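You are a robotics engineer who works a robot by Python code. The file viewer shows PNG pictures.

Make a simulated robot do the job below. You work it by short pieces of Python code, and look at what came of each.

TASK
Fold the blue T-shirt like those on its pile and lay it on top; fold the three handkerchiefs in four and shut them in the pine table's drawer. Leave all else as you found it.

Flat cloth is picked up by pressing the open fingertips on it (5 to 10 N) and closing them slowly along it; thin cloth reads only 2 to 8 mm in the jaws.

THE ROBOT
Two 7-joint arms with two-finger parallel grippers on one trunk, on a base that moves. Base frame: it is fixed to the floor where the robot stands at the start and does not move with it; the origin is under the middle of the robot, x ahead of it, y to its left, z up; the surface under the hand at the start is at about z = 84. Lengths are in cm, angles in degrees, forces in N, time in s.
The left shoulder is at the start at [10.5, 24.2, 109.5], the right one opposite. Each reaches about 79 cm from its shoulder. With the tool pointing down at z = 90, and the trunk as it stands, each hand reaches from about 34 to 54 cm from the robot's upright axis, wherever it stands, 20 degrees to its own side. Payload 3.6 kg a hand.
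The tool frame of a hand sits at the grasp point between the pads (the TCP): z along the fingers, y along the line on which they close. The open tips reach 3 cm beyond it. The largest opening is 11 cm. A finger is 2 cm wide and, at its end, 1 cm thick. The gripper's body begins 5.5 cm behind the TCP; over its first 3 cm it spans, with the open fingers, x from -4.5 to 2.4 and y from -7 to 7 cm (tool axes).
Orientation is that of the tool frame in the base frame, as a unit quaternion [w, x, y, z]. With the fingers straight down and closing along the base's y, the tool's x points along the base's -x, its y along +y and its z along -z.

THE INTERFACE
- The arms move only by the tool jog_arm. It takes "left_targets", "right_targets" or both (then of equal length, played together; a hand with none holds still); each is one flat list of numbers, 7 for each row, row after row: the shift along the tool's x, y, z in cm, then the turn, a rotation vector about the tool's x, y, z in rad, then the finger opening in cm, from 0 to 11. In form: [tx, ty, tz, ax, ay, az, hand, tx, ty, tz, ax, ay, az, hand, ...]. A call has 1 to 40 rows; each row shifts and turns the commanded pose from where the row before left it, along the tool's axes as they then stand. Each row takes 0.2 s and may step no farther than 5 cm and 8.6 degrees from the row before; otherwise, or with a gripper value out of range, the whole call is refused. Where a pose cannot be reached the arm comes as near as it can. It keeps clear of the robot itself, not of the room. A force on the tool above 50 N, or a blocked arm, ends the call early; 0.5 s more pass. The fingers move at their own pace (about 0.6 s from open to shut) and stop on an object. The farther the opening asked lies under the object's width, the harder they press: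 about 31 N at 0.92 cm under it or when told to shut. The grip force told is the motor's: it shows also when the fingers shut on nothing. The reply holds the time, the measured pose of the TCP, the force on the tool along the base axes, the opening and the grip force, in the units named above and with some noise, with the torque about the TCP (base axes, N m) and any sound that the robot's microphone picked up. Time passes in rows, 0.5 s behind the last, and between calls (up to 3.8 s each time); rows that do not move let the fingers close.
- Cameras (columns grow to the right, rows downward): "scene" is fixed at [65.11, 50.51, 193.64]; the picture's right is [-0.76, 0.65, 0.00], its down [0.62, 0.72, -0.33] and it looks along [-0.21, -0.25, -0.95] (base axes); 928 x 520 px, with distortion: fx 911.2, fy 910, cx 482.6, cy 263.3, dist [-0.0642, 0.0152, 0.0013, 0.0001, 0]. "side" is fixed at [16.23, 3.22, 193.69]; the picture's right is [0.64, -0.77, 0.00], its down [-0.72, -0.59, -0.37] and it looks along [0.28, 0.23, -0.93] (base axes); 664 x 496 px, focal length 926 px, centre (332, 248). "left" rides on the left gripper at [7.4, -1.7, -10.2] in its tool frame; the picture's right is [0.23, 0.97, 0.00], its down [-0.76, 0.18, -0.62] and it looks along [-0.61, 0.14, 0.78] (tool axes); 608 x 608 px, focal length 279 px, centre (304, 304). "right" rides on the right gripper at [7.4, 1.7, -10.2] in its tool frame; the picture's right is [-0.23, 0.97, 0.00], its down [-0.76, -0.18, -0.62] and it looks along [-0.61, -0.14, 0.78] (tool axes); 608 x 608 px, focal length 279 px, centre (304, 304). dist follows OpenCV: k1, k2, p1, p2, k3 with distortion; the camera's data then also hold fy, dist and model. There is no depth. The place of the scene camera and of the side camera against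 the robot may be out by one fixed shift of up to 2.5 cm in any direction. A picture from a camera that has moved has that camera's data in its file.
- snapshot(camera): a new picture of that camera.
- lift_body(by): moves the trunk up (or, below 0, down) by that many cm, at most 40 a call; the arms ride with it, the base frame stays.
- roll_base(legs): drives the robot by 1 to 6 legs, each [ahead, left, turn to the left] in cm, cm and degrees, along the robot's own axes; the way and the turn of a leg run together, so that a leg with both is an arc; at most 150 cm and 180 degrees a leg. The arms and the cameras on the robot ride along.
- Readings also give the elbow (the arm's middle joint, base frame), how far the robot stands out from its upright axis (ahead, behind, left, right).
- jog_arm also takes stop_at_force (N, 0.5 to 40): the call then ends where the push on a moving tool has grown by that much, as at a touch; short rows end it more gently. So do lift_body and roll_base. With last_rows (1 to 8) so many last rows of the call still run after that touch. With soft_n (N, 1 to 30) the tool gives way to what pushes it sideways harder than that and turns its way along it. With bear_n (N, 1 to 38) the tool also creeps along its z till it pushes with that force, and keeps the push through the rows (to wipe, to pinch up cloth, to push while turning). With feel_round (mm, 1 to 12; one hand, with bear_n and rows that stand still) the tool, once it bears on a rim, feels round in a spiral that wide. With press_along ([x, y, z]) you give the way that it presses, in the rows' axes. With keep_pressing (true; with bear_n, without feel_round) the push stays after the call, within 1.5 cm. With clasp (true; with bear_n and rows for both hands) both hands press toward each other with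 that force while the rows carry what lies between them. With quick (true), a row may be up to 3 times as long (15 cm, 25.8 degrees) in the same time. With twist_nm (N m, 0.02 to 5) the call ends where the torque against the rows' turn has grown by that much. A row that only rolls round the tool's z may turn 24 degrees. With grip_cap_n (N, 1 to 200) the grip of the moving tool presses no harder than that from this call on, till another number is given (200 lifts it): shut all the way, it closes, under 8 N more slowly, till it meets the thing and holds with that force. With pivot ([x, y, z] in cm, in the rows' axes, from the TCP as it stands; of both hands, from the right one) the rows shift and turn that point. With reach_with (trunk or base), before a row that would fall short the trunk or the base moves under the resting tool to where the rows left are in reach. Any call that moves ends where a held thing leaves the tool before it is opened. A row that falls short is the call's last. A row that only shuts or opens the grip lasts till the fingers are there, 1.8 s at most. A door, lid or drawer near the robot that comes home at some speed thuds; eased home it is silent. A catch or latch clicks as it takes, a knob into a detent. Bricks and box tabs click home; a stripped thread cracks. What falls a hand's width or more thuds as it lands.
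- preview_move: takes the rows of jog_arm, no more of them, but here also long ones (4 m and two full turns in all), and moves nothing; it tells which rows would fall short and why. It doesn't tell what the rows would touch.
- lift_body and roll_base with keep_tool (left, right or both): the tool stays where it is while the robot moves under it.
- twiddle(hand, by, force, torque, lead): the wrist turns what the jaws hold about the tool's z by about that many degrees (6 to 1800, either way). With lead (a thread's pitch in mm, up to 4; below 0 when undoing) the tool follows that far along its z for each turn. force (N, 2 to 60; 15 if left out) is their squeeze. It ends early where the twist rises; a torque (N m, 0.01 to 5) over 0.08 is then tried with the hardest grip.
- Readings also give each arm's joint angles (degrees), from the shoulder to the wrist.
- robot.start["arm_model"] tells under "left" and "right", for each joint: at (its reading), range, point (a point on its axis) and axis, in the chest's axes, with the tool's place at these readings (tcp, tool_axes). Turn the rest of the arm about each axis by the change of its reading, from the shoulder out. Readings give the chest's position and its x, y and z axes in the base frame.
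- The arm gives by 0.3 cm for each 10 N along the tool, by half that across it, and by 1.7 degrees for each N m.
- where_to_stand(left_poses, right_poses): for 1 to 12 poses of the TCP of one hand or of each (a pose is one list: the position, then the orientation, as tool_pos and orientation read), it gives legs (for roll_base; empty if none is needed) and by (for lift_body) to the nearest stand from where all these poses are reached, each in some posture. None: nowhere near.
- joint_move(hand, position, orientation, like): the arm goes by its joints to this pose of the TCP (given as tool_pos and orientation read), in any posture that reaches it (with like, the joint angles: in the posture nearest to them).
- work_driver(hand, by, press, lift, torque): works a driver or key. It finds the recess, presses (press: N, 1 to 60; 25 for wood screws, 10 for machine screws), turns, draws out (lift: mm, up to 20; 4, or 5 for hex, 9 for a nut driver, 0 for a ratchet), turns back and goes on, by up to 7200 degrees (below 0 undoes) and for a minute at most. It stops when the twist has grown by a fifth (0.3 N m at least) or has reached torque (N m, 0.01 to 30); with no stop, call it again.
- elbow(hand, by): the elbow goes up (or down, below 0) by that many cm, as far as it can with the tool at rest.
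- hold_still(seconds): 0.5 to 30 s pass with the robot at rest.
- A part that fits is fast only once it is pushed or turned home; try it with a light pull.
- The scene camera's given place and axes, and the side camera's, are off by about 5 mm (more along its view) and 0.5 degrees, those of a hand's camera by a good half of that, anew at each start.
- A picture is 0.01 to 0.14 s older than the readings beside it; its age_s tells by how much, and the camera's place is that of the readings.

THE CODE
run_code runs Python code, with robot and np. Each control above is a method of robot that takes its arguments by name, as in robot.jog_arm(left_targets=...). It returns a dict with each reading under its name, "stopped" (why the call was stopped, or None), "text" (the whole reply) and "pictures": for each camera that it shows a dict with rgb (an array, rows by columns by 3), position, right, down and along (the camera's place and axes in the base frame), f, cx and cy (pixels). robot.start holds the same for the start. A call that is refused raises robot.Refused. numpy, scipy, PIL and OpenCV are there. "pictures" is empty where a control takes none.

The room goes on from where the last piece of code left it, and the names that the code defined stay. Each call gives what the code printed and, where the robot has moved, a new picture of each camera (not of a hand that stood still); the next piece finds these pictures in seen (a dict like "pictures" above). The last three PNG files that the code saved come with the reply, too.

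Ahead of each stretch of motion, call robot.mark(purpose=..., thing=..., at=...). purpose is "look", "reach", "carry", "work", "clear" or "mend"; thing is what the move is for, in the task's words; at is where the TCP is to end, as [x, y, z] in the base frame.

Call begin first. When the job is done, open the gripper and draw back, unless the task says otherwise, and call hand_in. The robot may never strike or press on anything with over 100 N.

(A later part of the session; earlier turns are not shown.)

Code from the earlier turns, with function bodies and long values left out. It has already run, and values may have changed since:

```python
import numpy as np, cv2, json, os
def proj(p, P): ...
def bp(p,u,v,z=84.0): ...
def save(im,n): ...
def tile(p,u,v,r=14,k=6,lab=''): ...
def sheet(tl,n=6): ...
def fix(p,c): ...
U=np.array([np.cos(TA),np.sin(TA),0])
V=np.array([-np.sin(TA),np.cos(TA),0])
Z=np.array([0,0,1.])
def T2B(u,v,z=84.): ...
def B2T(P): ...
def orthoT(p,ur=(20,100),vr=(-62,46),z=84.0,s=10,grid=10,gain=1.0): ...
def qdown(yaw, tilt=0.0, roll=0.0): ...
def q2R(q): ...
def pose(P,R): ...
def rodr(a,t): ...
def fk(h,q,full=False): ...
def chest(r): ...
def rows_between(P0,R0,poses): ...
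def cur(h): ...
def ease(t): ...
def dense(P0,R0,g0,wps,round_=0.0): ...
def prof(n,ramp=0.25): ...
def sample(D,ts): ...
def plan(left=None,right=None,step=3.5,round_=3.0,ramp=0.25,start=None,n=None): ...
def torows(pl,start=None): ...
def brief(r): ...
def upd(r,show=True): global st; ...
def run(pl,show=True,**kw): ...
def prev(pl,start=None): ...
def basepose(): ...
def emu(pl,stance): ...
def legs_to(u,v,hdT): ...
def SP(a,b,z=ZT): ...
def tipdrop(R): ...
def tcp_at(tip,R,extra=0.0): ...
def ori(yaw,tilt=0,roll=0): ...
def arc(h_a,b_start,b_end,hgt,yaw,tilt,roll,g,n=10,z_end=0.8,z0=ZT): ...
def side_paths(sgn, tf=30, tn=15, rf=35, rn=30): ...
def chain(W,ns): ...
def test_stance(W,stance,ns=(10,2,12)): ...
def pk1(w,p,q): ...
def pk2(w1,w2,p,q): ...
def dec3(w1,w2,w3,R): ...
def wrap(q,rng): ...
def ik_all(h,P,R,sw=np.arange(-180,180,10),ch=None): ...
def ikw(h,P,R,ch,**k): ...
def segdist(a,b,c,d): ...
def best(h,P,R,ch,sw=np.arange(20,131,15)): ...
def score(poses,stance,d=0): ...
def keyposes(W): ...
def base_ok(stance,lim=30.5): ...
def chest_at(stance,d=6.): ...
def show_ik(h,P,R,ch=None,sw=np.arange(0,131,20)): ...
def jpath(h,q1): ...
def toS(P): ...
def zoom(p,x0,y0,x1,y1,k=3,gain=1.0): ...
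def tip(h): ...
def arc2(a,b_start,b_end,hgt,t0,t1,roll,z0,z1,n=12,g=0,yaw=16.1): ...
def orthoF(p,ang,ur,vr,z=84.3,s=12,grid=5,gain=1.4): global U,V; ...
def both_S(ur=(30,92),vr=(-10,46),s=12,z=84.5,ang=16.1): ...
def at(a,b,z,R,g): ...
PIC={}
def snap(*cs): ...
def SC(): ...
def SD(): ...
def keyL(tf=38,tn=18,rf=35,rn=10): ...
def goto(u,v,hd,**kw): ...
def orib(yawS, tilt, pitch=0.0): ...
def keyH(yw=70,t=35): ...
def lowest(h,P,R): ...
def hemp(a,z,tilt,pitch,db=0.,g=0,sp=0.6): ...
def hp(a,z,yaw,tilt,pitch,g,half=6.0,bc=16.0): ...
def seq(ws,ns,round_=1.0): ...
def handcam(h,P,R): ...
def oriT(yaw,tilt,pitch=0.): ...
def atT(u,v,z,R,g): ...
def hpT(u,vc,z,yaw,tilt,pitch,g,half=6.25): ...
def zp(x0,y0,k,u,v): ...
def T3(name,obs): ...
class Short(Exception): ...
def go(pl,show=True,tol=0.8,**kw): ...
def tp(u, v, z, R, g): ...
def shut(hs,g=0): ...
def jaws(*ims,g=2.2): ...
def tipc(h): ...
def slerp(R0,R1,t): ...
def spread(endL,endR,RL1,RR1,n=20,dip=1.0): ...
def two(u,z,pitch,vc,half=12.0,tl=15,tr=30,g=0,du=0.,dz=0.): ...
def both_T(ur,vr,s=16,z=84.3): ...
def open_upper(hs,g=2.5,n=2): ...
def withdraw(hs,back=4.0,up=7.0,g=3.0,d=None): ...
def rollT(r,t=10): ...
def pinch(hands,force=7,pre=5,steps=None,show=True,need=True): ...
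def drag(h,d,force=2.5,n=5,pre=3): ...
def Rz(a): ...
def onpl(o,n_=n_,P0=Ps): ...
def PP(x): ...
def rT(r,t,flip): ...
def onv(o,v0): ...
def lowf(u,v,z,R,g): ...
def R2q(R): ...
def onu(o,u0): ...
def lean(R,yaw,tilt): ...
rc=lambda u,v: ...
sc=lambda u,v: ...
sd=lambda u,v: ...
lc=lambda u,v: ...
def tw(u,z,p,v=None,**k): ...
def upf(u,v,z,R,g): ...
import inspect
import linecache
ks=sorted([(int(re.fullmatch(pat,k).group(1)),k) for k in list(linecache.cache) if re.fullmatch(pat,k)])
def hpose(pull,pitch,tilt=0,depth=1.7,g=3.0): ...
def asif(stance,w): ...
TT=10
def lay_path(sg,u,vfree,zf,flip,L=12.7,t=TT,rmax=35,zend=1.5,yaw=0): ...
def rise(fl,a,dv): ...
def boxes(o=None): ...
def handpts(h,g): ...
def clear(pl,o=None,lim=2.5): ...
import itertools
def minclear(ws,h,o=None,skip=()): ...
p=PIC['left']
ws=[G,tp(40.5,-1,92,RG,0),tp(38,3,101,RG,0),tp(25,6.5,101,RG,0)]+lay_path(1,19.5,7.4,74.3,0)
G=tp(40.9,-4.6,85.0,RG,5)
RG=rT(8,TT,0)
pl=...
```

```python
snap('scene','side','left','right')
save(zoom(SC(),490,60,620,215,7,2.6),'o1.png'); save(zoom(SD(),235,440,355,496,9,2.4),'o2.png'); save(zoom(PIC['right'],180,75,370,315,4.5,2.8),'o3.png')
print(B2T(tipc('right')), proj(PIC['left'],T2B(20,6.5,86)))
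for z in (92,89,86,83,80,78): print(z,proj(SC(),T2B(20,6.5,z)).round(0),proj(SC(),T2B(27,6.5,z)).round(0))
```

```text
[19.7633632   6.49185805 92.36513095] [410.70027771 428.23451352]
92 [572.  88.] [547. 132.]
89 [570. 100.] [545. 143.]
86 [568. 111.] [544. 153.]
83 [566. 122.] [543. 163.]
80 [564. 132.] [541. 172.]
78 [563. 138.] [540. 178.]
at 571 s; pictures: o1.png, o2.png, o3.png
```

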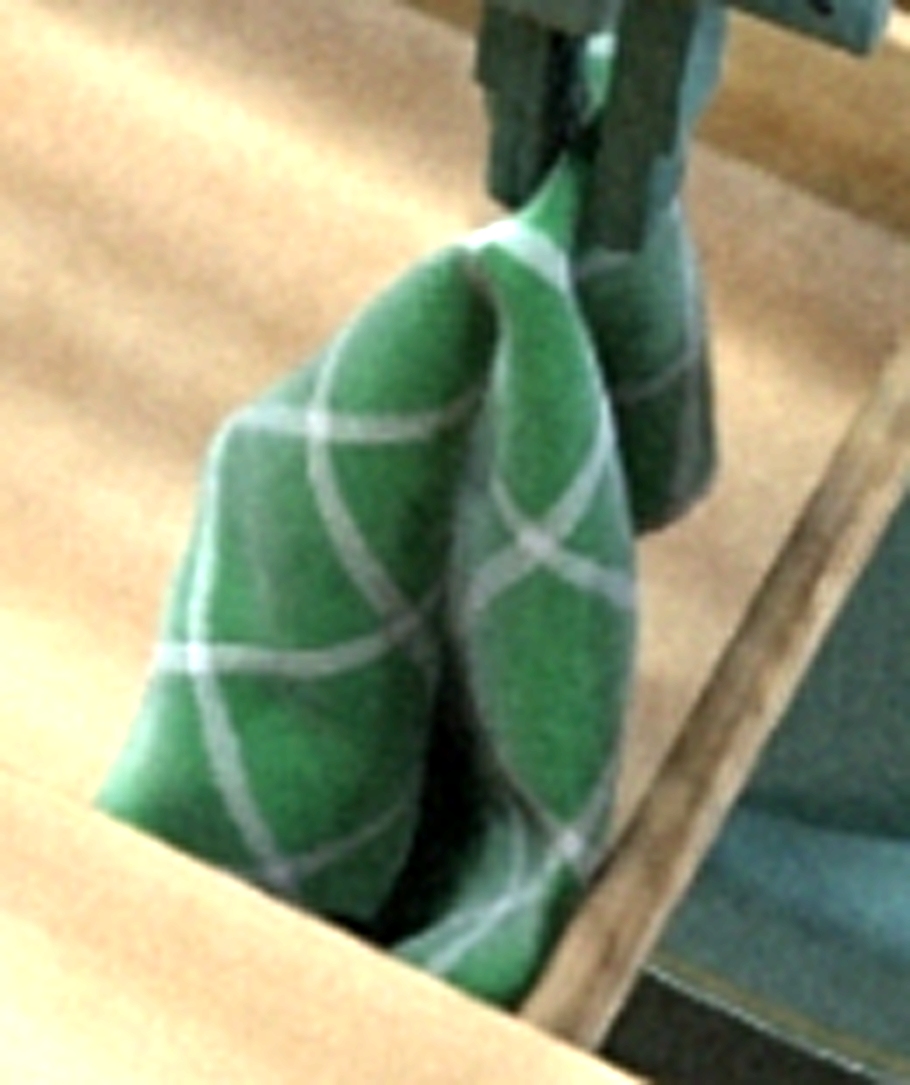

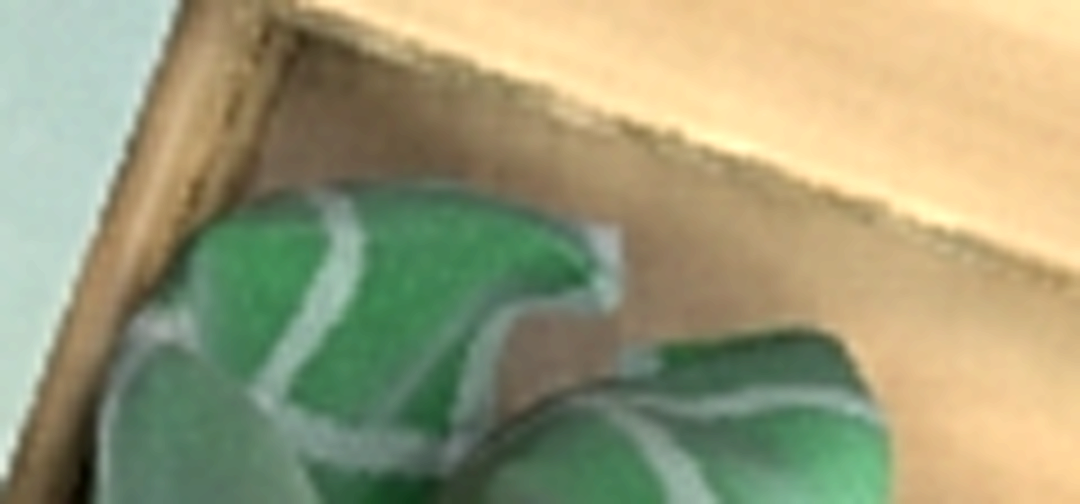

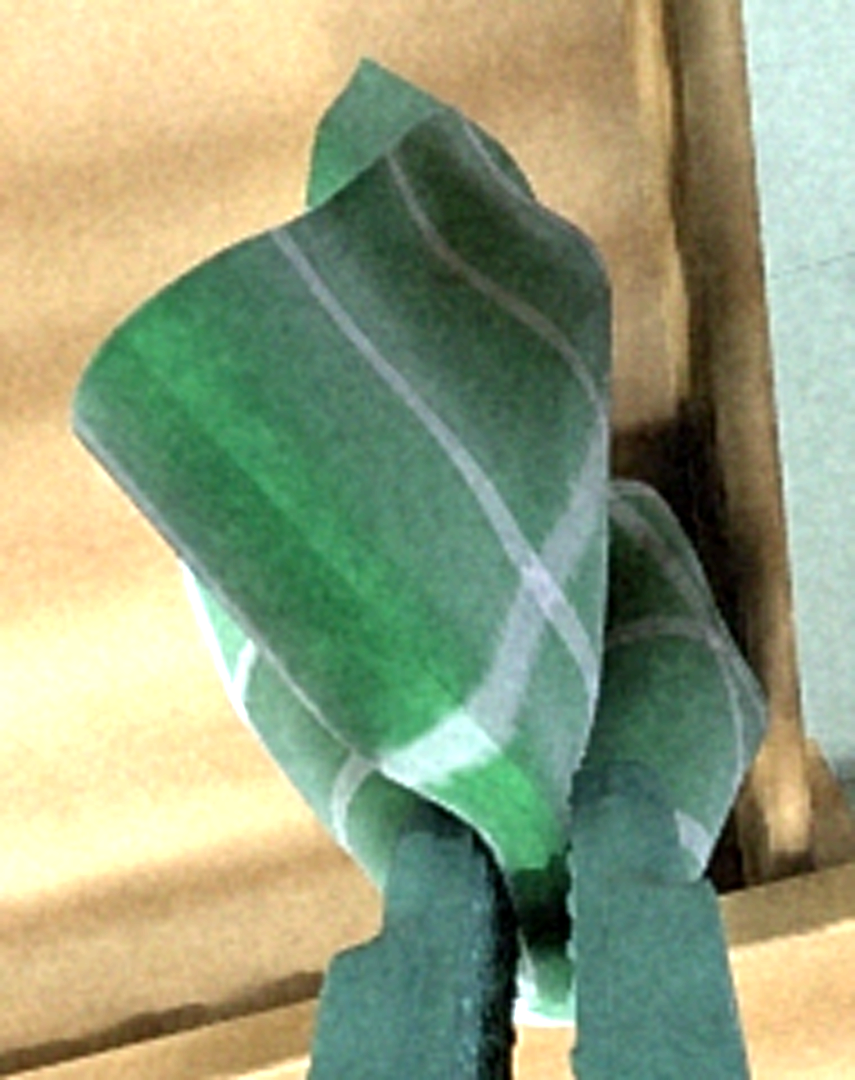

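```python
for px in [(303,468),(305,480)]: print(B2T(bp(SD(),*px,74.6)).round(1))
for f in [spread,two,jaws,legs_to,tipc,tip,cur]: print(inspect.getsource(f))
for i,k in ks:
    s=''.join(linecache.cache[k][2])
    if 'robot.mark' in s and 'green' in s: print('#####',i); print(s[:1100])
```

```text
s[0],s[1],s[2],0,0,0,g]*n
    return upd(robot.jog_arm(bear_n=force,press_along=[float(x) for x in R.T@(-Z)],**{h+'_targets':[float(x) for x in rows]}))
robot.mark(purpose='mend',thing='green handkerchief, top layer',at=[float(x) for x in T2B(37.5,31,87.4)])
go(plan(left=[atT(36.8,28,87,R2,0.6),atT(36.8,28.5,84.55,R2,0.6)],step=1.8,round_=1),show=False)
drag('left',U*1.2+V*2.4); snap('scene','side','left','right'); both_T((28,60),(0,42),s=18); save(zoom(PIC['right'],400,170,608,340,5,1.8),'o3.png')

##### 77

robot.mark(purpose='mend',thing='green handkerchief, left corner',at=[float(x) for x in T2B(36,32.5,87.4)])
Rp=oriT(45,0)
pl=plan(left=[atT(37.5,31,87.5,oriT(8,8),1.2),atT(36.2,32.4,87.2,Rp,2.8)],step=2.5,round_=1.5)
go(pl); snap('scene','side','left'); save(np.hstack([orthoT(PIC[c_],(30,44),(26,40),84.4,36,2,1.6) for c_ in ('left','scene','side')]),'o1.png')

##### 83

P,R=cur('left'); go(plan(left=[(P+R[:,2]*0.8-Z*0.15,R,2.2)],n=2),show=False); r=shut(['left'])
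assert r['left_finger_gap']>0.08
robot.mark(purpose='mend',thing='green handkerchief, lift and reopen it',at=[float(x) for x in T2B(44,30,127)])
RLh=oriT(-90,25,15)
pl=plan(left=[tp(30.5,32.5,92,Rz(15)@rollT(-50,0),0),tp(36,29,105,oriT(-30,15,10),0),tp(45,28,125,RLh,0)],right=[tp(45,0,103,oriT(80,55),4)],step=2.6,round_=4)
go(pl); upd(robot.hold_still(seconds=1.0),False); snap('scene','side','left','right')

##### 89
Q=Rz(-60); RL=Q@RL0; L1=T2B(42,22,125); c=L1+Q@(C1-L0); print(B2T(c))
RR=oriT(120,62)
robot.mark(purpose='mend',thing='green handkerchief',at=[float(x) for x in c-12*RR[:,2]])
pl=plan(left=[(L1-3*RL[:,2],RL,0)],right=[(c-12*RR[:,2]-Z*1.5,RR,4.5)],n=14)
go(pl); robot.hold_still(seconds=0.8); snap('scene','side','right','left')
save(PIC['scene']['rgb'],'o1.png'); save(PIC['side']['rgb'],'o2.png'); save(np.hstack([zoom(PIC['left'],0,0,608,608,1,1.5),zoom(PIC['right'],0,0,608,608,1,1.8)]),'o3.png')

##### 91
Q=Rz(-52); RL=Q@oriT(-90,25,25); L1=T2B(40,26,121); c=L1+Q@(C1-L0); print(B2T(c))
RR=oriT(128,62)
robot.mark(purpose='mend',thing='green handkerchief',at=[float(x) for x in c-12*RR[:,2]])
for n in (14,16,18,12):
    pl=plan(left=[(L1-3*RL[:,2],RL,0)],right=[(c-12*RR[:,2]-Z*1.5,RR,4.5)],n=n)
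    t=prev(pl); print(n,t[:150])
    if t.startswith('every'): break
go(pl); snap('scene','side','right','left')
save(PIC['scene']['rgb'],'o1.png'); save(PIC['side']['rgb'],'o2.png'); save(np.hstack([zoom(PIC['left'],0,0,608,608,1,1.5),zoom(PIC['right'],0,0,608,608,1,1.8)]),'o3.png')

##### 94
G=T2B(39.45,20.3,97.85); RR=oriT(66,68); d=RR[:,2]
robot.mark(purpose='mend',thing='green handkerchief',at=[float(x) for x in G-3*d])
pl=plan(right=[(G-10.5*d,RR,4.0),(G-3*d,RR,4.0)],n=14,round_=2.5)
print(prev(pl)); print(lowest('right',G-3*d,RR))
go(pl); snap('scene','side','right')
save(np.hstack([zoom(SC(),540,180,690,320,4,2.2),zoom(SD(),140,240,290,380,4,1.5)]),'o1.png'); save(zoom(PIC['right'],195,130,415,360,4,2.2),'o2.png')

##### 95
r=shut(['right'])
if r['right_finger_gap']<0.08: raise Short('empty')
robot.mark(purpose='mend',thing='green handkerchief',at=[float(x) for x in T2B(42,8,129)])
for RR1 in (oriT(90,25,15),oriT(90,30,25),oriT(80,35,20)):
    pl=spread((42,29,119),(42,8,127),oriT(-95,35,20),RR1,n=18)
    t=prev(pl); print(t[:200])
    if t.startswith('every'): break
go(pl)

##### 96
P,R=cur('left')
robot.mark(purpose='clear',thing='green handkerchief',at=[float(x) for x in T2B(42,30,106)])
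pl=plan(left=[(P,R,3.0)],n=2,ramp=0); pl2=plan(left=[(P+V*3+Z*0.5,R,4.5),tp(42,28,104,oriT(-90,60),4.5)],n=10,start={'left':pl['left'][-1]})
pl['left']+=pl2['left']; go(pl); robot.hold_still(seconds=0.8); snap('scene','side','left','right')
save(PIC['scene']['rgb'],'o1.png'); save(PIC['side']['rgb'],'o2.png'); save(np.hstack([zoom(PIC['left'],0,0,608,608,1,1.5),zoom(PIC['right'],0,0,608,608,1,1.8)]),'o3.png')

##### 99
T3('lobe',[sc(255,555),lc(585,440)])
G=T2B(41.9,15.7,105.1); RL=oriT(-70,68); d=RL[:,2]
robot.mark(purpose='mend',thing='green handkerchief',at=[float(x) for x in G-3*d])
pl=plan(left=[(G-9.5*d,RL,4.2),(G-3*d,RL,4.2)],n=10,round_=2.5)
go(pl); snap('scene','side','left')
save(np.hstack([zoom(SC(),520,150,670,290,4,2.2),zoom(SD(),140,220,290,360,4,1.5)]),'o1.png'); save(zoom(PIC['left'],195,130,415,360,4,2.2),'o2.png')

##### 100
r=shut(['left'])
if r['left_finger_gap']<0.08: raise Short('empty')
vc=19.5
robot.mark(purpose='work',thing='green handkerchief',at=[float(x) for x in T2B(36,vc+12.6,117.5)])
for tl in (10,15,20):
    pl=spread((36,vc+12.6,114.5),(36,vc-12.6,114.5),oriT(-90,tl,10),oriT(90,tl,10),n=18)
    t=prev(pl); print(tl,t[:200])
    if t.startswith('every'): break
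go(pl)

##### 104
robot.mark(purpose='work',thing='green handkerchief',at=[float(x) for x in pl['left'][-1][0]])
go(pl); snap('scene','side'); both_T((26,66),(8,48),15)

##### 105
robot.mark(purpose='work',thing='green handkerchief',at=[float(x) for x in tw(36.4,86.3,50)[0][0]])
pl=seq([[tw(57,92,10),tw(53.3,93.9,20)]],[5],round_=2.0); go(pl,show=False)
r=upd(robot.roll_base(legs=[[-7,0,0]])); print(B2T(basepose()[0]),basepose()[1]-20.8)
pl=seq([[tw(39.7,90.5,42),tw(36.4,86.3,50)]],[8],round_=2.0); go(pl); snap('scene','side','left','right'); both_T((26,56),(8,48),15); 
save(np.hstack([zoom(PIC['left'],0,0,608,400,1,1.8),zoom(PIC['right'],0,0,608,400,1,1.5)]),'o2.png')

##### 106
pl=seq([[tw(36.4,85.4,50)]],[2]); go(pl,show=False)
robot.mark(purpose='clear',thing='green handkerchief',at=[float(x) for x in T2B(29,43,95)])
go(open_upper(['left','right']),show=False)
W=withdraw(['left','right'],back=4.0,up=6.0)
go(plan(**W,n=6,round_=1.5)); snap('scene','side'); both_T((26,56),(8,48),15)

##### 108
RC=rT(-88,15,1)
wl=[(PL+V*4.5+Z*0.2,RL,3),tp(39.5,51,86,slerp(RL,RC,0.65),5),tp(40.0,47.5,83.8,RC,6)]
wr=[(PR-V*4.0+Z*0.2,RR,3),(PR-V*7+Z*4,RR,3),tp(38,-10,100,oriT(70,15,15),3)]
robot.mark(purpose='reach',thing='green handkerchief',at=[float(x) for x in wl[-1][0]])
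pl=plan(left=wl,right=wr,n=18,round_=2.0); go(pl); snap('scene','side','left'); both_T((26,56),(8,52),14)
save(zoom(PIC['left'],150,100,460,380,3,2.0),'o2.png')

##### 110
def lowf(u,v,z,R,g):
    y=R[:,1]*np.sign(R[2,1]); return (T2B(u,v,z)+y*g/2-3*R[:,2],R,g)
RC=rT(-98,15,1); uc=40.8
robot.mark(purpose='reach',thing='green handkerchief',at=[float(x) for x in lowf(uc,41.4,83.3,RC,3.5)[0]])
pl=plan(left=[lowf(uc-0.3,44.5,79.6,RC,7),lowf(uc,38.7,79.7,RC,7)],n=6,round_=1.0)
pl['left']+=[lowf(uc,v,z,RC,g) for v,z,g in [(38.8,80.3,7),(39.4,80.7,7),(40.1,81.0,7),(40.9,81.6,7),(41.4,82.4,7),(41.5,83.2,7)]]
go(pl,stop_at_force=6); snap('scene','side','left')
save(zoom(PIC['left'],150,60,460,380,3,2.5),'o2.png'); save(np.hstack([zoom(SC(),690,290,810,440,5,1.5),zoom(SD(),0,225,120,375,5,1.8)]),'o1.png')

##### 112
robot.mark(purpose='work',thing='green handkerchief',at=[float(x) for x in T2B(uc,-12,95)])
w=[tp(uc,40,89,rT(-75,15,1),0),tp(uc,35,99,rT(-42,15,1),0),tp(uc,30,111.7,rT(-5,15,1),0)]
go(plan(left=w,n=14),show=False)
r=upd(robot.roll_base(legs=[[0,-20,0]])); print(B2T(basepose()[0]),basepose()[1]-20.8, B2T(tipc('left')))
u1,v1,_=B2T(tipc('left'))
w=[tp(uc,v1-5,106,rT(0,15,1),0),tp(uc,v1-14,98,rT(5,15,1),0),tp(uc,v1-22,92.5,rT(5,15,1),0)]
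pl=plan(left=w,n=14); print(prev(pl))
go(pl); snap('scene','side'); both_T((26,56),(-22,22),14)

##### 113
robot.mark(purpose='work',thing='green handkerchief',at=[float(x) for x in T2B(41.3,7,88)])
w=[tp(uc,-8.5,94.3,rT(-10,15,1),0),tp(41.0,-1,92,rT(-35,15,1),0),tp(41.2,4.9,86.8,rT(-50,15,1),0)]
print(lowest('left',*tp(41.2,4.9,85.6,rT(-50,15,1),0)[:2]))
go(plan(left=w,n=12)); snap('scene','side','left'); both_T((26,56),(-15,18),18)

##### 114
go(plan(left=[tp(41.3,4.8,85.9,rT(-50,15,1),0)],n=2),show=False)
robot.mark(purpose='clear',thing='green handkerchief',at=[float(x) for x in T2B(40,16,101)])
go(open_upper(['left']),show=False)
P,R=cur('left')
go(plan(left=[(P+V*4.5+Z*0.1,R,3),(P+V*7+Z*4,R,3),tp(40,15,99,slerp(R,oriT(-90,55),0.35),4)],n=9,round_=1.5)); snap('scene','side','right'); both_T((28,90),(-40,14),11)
at 571 s; pictures: none, as the robot has not moved
```

```python
for px in [(303,468),(305,480)]: print(B2T(bp(SD(),*px,74.6)).round(1))
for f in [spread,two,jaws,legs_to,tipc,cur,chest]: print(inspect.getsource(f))
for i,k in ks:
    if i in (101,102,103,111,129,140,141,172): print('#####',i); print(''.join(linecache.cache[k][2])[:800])
print(proj(PIC['right'],np.array([T2B(*x) for x in [(13,5,78),(13,5,75),(28,5,75)]])))
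```

```text
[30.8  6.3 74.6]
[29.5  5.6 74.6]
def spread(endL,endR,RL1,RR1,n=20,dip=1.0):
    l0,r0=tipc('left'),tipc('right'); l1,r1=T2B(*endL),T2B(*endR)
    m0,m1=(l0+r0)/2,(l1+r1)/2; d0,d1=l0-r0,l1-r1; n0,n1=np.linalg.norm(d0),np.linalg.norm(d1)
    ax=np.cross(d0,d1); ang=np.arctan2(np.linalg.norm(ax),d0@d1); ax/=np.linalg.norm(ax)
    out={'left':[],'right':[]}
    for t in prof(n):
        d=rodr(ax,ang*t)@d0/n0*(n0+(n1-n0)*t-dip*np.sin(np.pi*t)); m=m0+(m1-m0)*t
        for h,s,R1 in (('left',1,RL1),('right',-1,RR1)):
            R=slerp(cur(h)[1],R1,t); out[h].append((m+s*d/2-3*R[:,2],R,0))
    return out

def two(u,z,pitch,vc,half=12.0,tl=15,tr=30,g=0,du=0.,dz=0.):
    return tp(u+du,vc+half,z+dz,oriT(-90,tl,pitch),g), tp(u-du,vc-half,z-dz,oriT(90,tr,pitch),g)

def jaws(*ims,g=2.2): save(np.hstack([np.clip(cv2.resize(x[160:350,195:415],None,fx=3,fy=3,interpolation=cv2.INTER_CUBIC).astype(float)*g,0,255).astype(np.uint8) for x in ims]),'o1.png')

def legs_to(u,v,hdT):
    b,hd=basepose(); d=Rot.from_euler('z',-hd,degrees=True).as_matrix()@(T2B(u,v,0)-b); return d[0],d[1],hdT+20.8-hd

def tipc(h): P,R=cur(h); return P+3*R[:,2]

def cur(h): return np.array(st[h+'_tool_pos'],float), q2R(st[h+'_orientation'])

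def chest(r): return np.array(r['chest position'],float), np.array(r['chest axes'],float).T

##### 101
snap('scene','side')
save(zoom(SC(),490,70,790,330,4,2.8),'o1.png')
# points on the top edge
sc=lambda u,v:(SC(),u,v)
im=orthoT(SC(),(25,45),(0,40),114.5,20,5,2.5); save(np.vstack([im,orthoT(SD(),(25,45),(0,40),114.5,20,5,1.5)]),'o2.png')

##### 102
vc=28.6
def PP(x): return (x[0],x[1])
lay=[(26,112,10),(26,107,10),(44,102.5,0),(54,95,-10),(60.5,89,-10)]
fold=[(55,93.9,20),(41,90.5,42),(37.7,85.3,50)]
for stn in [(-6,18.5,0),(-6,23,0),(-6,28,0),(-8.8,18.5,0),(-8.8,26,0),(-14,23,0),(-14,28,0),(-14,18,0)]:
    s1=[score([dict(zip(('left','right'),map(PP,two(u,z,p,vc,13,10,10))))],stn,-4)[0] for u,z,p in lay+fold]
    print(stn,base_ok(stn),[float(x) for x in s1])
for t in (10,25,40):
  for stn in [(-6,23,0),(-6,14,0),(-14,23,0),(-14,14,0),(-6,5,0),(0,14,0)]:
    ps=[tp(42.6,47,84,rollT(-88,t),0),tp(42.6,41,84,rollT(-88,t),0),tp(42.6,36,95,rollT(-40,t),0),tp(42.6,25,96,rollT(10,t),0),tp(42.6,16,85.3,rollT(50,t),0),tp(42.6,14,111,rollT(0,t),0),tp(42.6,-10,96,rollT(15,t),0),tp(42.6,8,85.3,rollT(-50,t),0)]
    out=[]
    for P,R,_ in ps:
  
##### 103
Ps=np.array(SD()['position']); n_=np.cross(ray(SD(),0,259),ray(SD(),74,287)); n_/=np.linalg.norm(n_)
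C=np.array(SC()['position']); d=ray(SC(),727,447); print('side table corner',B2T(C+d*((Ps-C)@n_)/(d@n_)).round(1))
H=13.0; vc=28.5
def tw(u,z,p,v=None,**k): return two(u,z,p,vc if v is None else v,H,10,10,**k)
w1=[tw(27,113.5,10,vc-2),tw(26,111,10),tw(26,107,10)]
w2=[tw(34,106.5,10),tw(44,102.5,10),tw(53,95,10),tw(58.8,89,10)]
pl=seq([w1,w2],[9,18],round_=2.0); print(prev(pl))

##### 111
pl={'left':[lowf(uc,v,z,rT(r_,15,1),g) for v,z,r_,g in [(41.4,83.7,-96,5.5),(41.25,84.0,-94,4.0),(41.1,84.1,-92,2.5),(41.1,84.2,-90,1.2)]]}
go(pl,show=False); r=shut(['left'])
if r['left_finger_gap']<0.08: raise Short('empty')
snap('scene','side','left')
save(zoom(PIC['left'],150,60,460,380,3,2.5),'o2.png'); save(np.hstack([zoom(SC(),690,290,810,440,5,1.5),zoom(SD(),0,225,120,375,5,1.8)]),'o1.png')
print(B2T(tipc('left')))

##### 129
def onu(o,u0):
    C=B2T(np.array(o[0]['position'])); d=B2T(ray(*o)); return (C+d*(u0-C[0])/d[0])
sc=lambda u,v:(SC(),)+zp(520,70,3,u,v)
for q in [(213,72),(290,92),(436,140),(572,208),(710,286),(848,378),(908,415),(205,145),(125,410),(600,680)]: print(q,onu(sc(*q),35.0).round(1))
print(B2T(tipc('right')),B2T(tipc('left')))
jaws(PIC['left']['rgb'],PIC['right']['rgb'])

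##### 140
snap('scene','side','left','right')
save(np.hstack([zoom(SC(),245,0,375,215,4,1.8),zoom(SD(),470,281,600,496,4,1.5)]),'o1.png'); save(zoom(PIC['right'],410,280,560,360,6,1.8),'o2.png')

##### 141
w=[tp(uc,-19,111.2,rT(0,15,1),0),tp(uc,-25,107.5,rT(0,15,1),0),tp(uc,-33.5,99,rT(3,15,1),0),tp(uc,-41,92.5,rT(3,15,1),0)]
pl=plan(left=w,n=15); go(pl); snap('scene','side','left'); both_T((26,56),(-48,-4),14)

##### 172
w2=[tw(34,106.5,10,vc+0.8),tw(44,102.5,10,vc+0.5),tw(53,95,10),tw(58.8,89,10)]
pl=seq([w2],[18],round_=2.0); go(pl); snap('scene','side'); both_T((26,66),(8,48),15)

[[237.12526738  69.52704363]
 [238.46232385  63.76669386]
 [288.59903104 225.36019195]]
at 571 s; pictures: none, as the robot has not moved
```

```python
RD=rT(0,8,1)
wr=[tp(21,5.5,103,rT(8,TT,0),0),tp(24,-6,113,rT(12,TT,0),0),tp(26,-32,116,rT(15,15,0),0)]
pl=plan(right=wr,left=[tp(40.2,21.3,89,RD,6.5),tp(40.2,21.3,86.2,RD,6.5)],n=20,round_=4)
print(prev(pl))
robot.mark(purpose='mend',thing='green handkerchief, lift it out to refold',at=[float(x) for x in wr[-1][0]])
go(pl); snap('scene','side','left','right')
```

```text
every row is in reach
stopped=None t=575.3
 l T[39.75 21.25 89.17] F[-0.2, 0.2, -0.5] gap 6.52 grip 0.1 elbT [ 17.  42. 111.] q [96, 27, -92, 78, -129, 96, 24]
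 r T[ 25.17 -32.75 118.82] F[0.4, -0.3, -0.4] gap 0.98 grip 31.3 elbT [  0. -47. 118.] q [114, 70, -62, 97, 160, -140, 90]
at 577 s; pictures: scene, right, left, side
```

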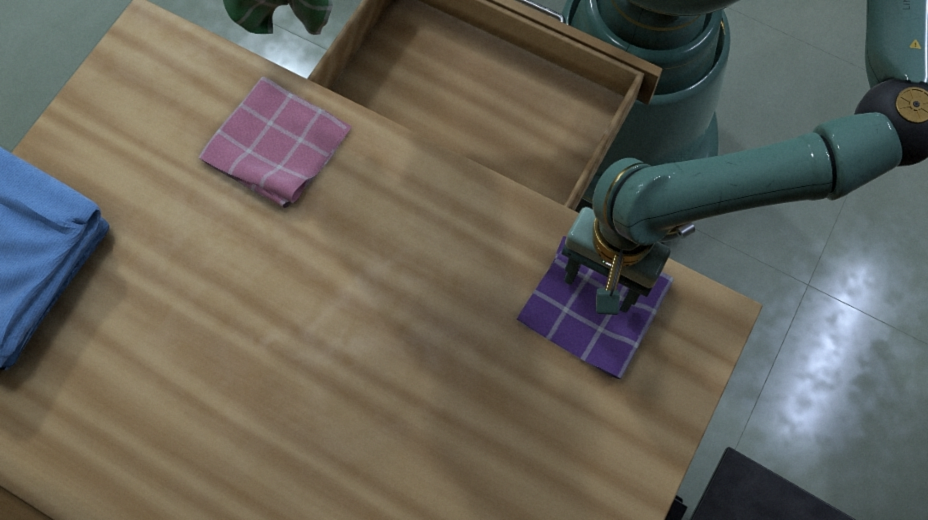

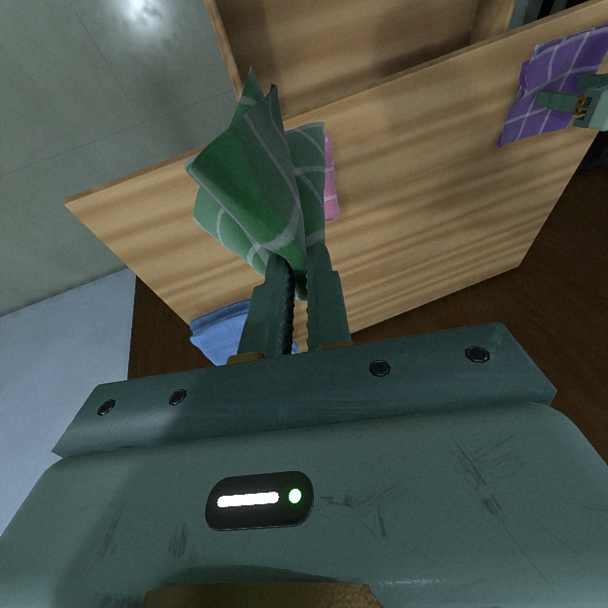

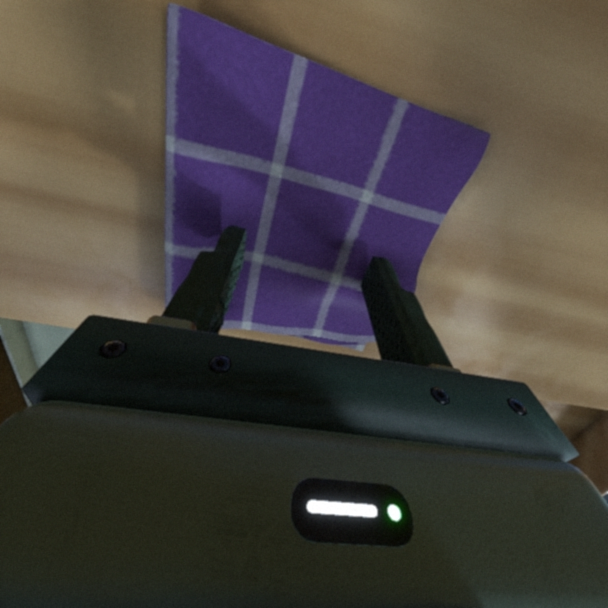

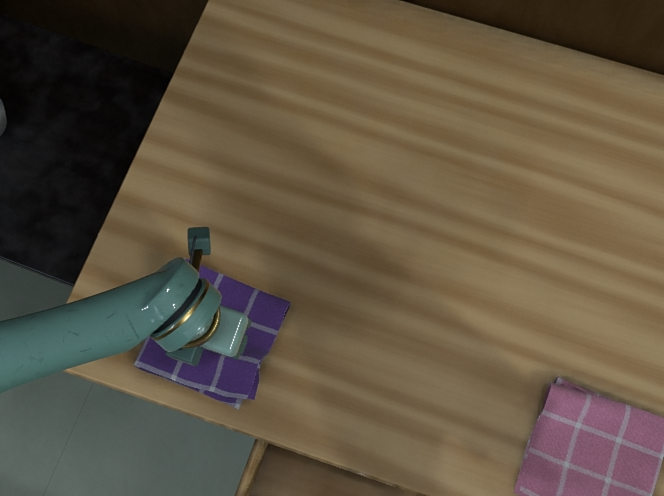

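```python
robot.mark(purpose='work',thing='purple handkerchief, slide it over the table edge',at=[float(x) for x in tp(32.9,22.3,85,RD,6.5)[0]])
go(plan(left=[tp(40.2,21.3,85.25,RD,6.5)],n=2),show=False)
r=drag('left',-U*2.5+V*0.3,force=3.0,n=5,pre=4); snap('scene','side','left'); both_T((24,54),(8,34),22)
save(zoom(PIC['left'],100,0,520,400,2,2.4),'o2.png')
```

```text
stopped=None t=580.0
 l T[37.32 21.65 87.5 ] F[0.9, -0.2, 3.0] gap 6.52 grip 0.2 elbT [ 16.  44. 110.] q [94, 31, -92, 86, -131, 94, 28]
 r T[ 25.21 -32.75 118.85] F[0.0, 0.0, -0.2] gap 0.98 grip 30.3 elbT [  0. -47. 118.] q [114, 70, -61, 97, 160, -140, 90]
at 580 s; pictures: scene, left, side, o1.png, o2.png
```

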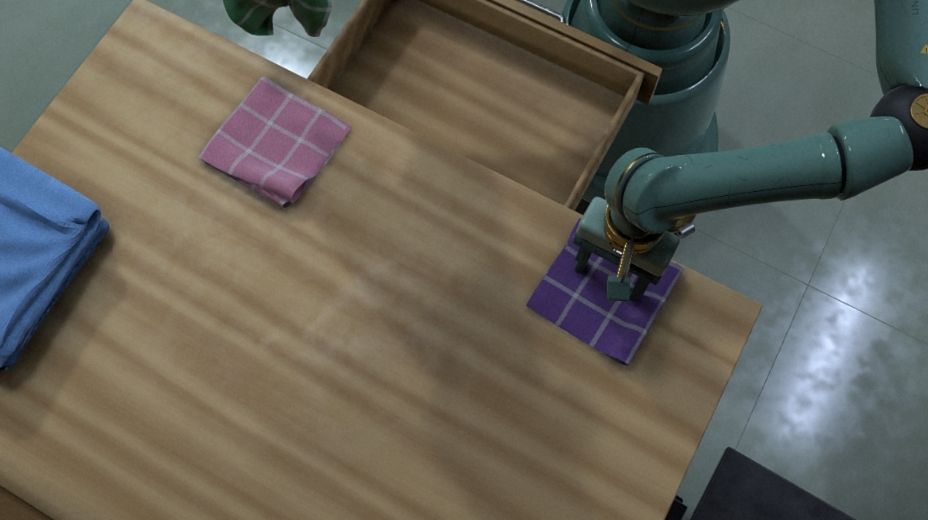

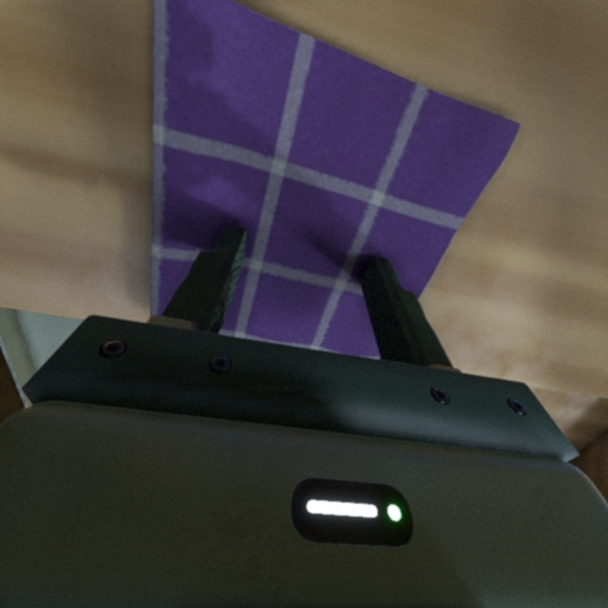

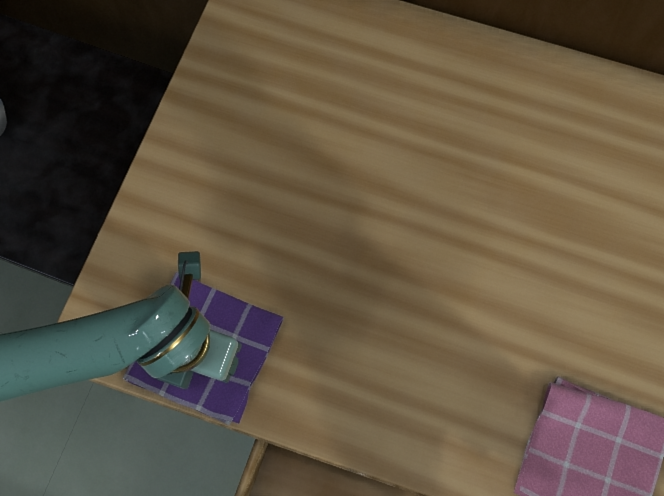

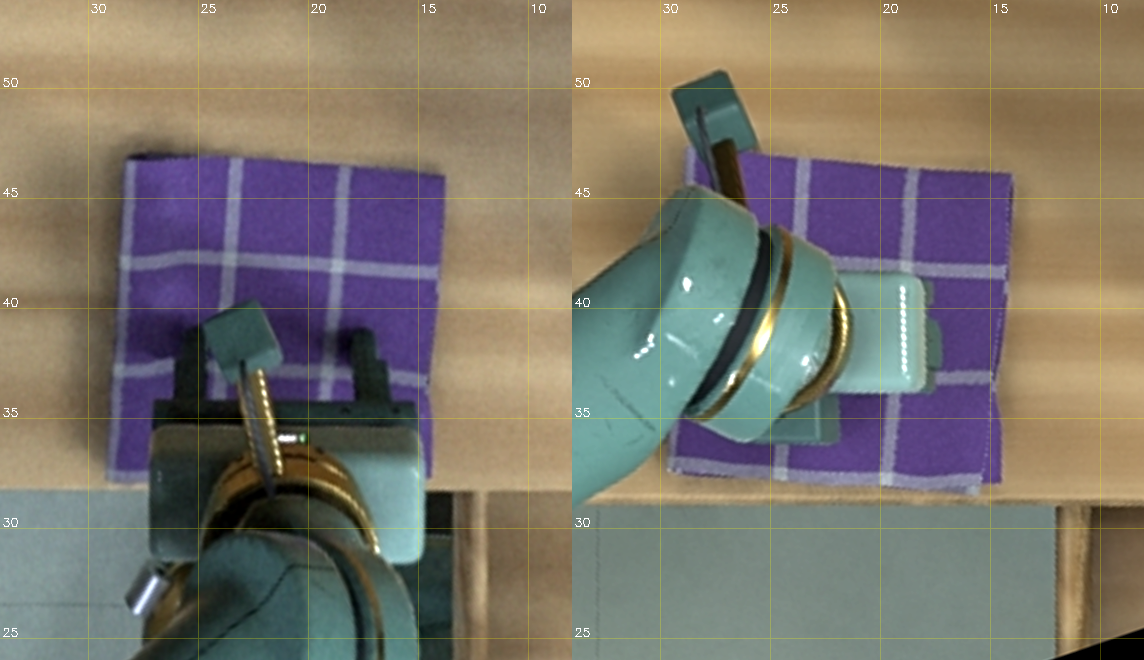

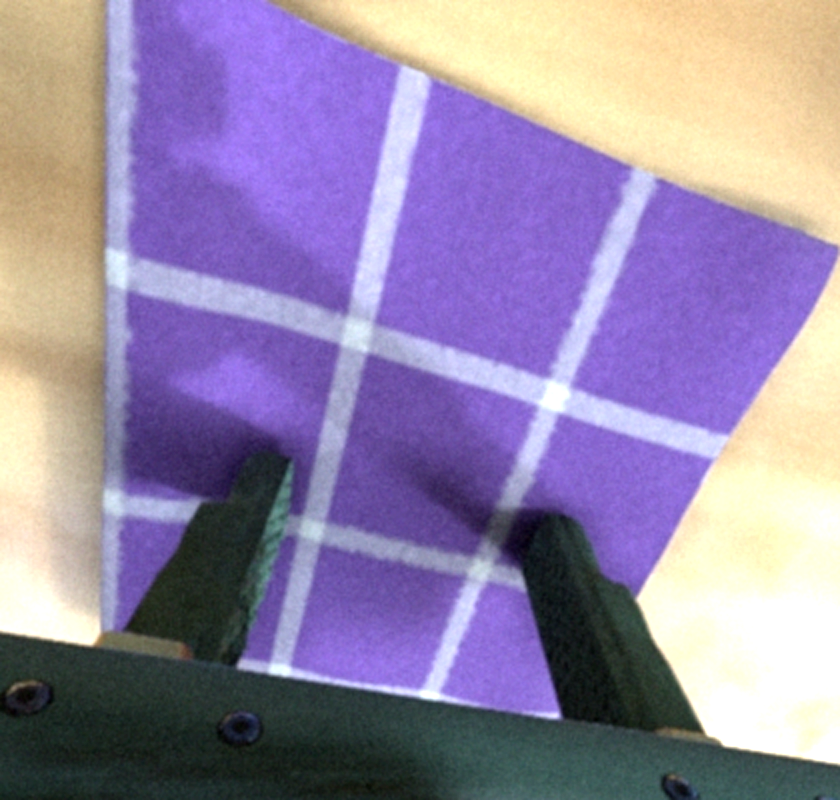

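```python
r=drag('left',-U*5.1+V*0.7,force=3.0,n=8,pre=0); snap('scene','side','left'); both_T((22,50),(8,34),22)
PL,RL=cur('left'); VC=22.6
def RS(p,h='left',t=10): return oriT(-90 if h=='left' else 90,t,p)
wl=[(PL+Z*3,RL,6.5),tp(27,24,88,slerp(RL,RS(96),0.55),6.5),lowf(24.5,VC,79.7,RS(96),7)]
pl=plan(left=wl,n=20,round_=1.5); print(prev(pl)); clear(pl)
sc_=[lowf(u,VC,z,RS(p),g) for u,z,p,g in [(31.8,79.6,96,7),(29.8,84.1,96,6),(30,84.5,90,0)]]
p2=plan(left=wl+sc_,n=36,round_=0.5); print(prev(p2)); clear(p2)
```

```text
stopped=None t=582.1
 l T[32.17 22.25 87.5 ] F[0.7, 0.6, 3.6] gap 6.52 grip 0.1 elbT [ 14.  47. 110.] q [94, 37, -93, 100, -134, 96, 36]
 r T[ 25.23 -32.76 118.85] F[0.2, -0.1, -0.2] gap 0.98 grip 29.9 elbT [  0. -47. 118.] q [114, 70, -61, 97, 160, -140, 90]
left hand would fall short: row 10, 11, 12, 13, 14, 15, 16, 17, 18, 19 (row 10: joint 5 at its end (1 is at the shoulder); short by 0.3 cm and 3.0 degrees; another posture of the arm reaches the last pose; with reach_with the robot looks for a place from which the rows are in reach)
left {('fing', 'slab'): (1.3, 0)}
left hand would fall short: row 16, 17, 18, 19, 20, 21, 22, 23, 24, 25, 26, 27, 31, 32 (row 16: joint 5 at its end (1 is at the shoulder); short by 0.6 cm and 5.0 degrees; another posture of the arm reaches the last pose; with reach_with the robot looks for a place from which the rows are in reach)
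left {('fing', 'slab'): (0.1, 30)}
at 583 s; pictures: scene, left, side, o1.png
```

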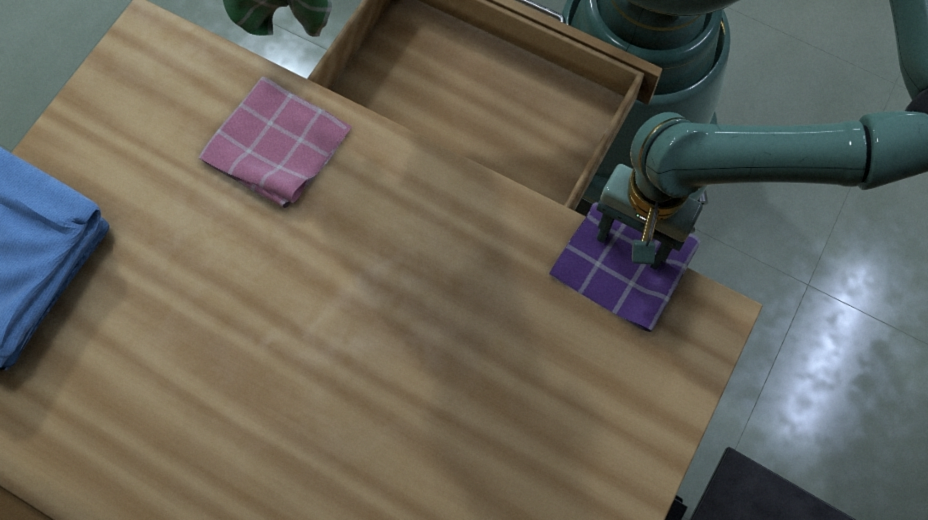

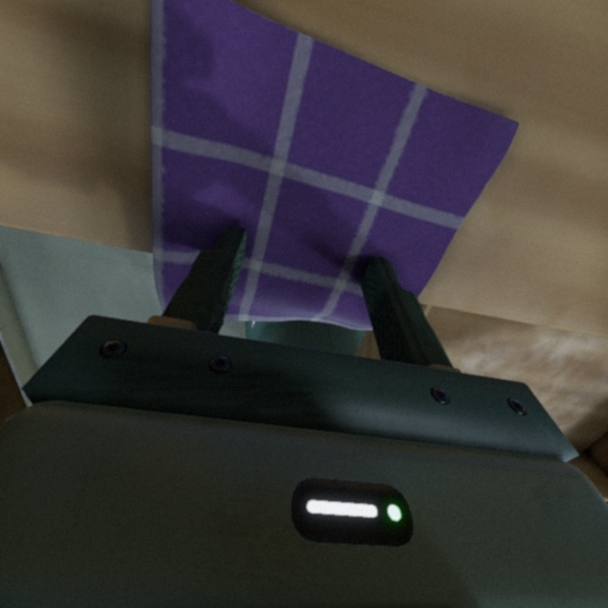

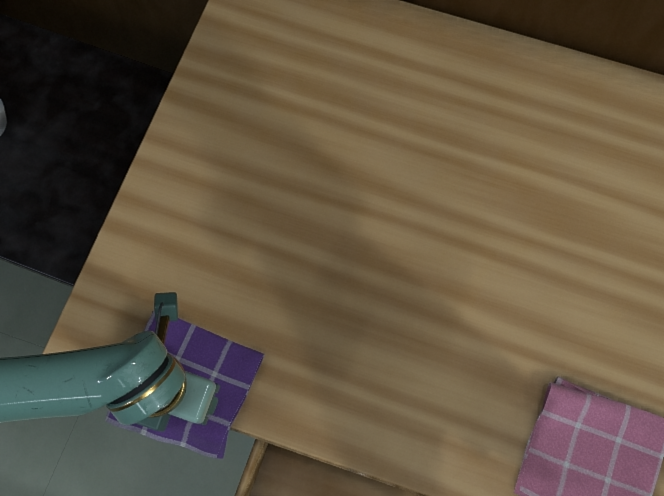

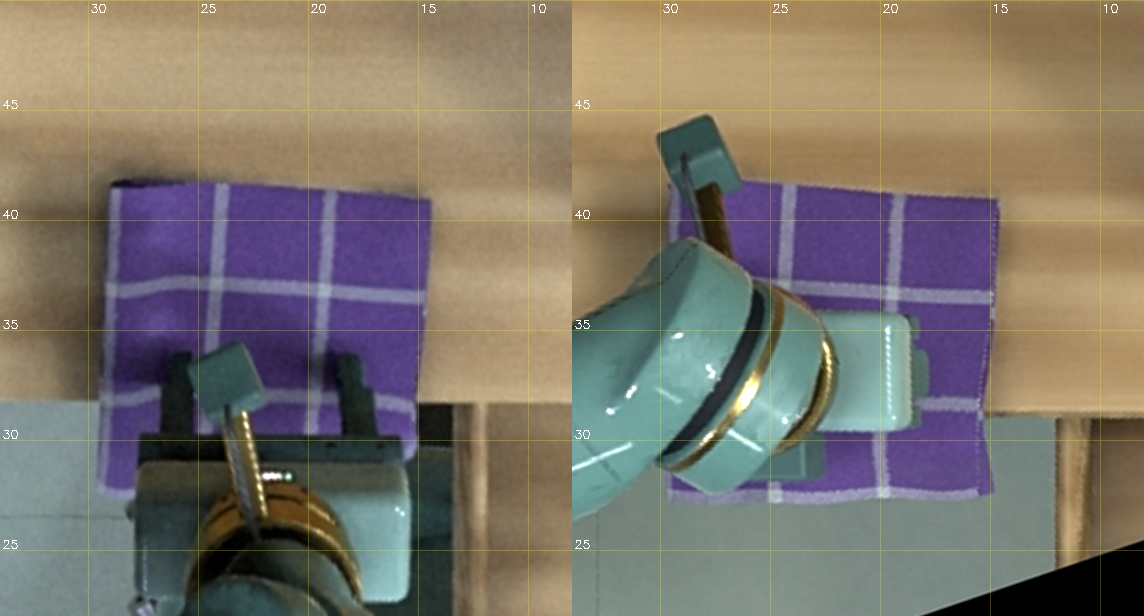

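```python
for yw in (-90,90):
    print(yw); show_ik('left',*lowf(30,VC,84.3,oriT(yw,10*np.sign(-yw),85),3)[:2],sw=np.arange(60,151,30))
ok=[]
for yw,t,p,via in itertools.product((-90,90),(0,15),(80,),(0,1,2)):
    RE=oriT(yw,t*np.sign(-yw),p)
    Rm=[slerp(RL,RE,0.55),rT(0,60,1),oriT(-90 if yw<0 else 90,t*np.sign(-yw),25)][via]
    wl=[(PL+Z*3,RL,6.5),tp(27.5,23.5,89,Rm,6.5),lowf(25,VC,81,RE,6),lowf(30,VC,82,RE,6),lowf(30,VC,84.5,RE,0)]
    pl=plan(left=wl,n=30,round_=1.5); tx=prev(pl); print(yw,t,p,via,tx[:150])
    if tx.startswith('every'): ok.append((yw,t,p,via))
```

```text
-90
  left 60 [89, 39, -138, 124, -3, -111, 73] m 9 elb [ 12.  48. 106.]
  left 90 [57, 51, -99, 124, -24, -85, 42] m 20 elb [ 3. 53. 98.]
  left 120 [20, 45, -54, 124, -36, -59, 13] m 20 elb [-7. 51. 90.]
  left 120 [20, 45, -54, 124, 112, 59, 162] m 10 elb [-7. 51. 90.]
  left 150 [0, 26, -26, 124, -33, -35, -22] m 20 elb [-15.  43.  85.]
  left 150 [0, 26, -26, 124, 129, 35, 140] m 20 elb [-15.  43.  85.]
90
  left 60 [89, 39, -138, 124, -3, -111, -107] m 9 elb [ 12.  48. 106.]
  left 60 [89, 39, -138, 124, 105, 111, 1] m 9 elb [ 12.  48. 106.]
  left 90 [57, 51, -99, 124, -24, -85, -138] m 20 elb [ 3. 53. 98.]
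  left 90 [57, 51, -99, 124, 106, 85, -7] m 20 elb [ 3. 53. 98.]
  left 120 [20, 45, -54, 124, -36, -59, -167] m 5 elb [-7. 51. 90.]
  left 120 [20, 45, -54, 124, 112, 59, -18] m 20 elb [-7. 51. 90.]
  left 150 [0, 26, -26, 124, -33, -35, 158] m 14 elb [-15.  43.  85.]
  left 150 [0, 26, -26, 124, 129, 35, -40] m 20 elb [-15.  43.  85.]
-90 0 80 0 left hand would fall short: row 14, 15, 16, 17, 18, 19, 20, 21, 22, 23, 24, 25, 26 (row 14: joint 5 at its end (1 is at the shoulder); short by 0.4 cm
-90 0 80 1 left hand would fall short: row 9, 10, 11, 12, 13, 14, 15, 16, 17, 18, 19, 20, 21, 22, 23, 24, 25, 26 (row 9: joint 5 at its end (1 is at the shoulder
-90 0 80 2 left hand would fall short: row 20, 21, 22, 23, 24, 25, 26 (row 20: joint 5, 7 at its end (1 is at the shoulder); short by 1.0 cm and 6.0 degrees; ano
-90 15 80 0 left hand would fall short: row 17, 18, 19, 20, 21, 22, 23, 24, 25 (row 17: joint 5 at its end (1 is at the shoulder); short by 0.7 cm and 4.0 degrees
-90 15 80 1 left hand would fall short: row 10, 11, 12, 13, 14, 15, 16, 17, 18, 19, 20, 21, 22, 23, 24, 25, 26 (row 10: joint 3, 5 at its end (1 is at the shoulde
-90 15 80 2 left hand would fall short: row 20, 21, 22, 23, 24, 25, 26 (row 20: joint 5 at its end (1 is at the shoulder); short by 0.9 cm and 6.0 degrees; anothe
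90 0 80 0 left hand would fall short: row 17, 18, 19, 20, 21, 22, 23, 24, 25, 26, 27, 29 (row 17: joint 3, 5 at its end (1 is at the shoulder); short by 0.7 cm 
90 0 80 1 left hand would fall short: row 9, 10, 11, 12, 13, 14, 15, 16, 17, 18, 19, 20, 21, 22, 23, 24, 26, 28 (row 9: joint 5 at its end (1 is at the shoulder
90 0 80 2 left hand would fall short: row 20, 21, 22, 23, 24, 25, 26 (row 20: joint 3, 5 at its end (1 is at the shoulder); short by 0.7 cm and 4.0 degrees; ano
90 15 80 0 left hand would fall short: row 15, 16, 17, 18, 19, 20, 21, 22, 23, 24, 25, 26, 27, 29 (row 15: joint 3, 5 at its end (1 is at the shoulder); short by
90 15 80 1 left hand would fall short: row 9, 10, 11, 12, 13, 14, 15, 16, 17, 18, 19, 20, 21, 22, 23, 24, 25, 26, 27, 29 (row 9: joint 3, 5 at its end (1 is at t
90 15 80 2 left hand would fall short: row 20, 21, 22, 23, 24, 25, 26 (row 20: joint 5 at its end (1 is at the shoulder); short by 0.6 cm and 4.0 degrees; anothe
at 583 s; pictures: scene, side
```

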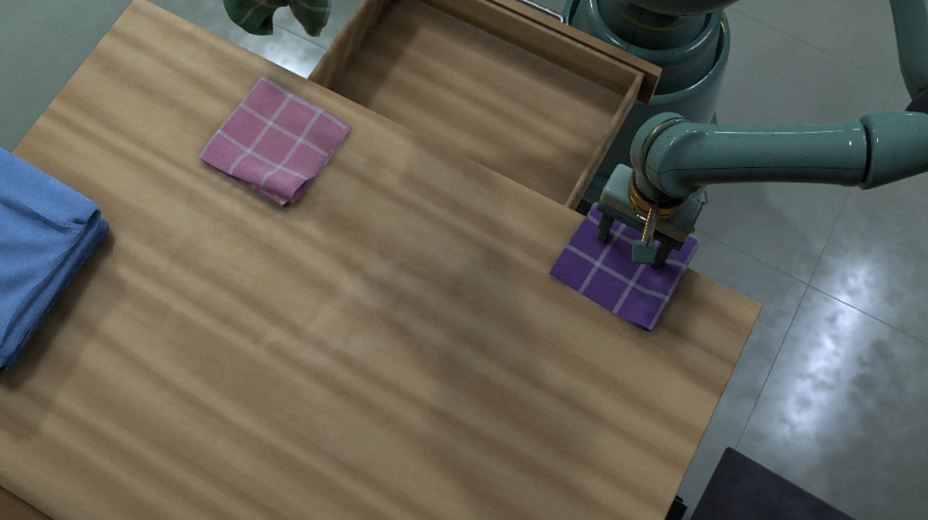

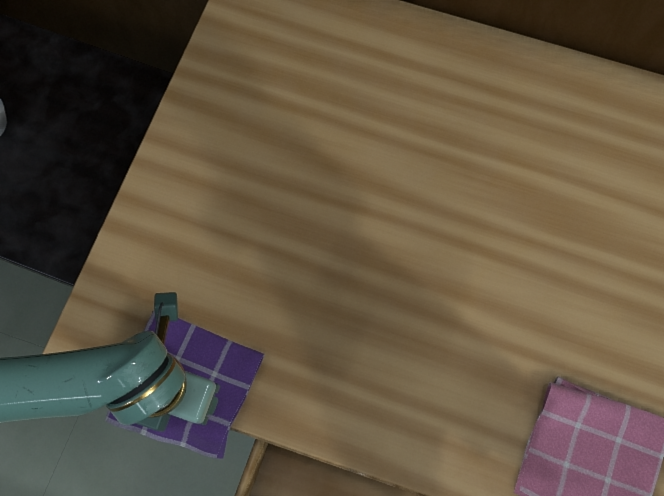

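```python
def RF(yaw,p): return Rz(yaw)@oriT(-90,0,p)   # fingers along table direction yaw, closing in the upright plane, camera on the left
RE=RF(-6,82); ok=[]
for yw,p,z in itertools.product((-45,-60,-70),(60,75),(89,)):
    wl=[(PL+Z*3.2,RL,6.5),tp(26,23.5,z,RF(yw,p),6.5),lowf(24.5,VC,81,RF(yw*0.4,82),6),lowf(25.5,VC,81,RE,6),lowf(30,VC,82,RE,6),lowf(30,VC,84.5,RE,0)]
    pl=plan(left=wl,n=30,round_=1.5); tx=prev(pl); print(yw,p,z,minclear(pl['left'][3:22],'left'),tx[:150])
    if tx.startswith('every'): ok.append((yw,p,z))
```

```text
-45 60 89 2.6 left hand would fall short: row 25, 26, 27, 28, 29 (row 25: the arm would meet the robot's body; short by 0.3 cm and 3.0 degrees; another posture of t
-45 75 89 2.1 left hand would fall short: row 26, 27, 28, 29 (row 26: the arm would meet the robot's body; short by 1.0 cm and 3.0 degrees; another posture of the a
-60 60 89 2.5 left hand would fall short: row 26, 27, 28, 29 (row 26: the arm would meet the robot's body; short by 0.9 cm and 3.0 degrees; another posture of the a
-60 75 89 1.9 every row is in reach
-70 60 89 2.3 left hand would fall short: row 26, 27, 28, 29 (row 26: the arm would meet the robot's body; short by 0.7 cm and 4.0 degrees; another posture of the a
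-70 75 89 1.8 every row is in reach
at 583 s; pictures: scene, side
```

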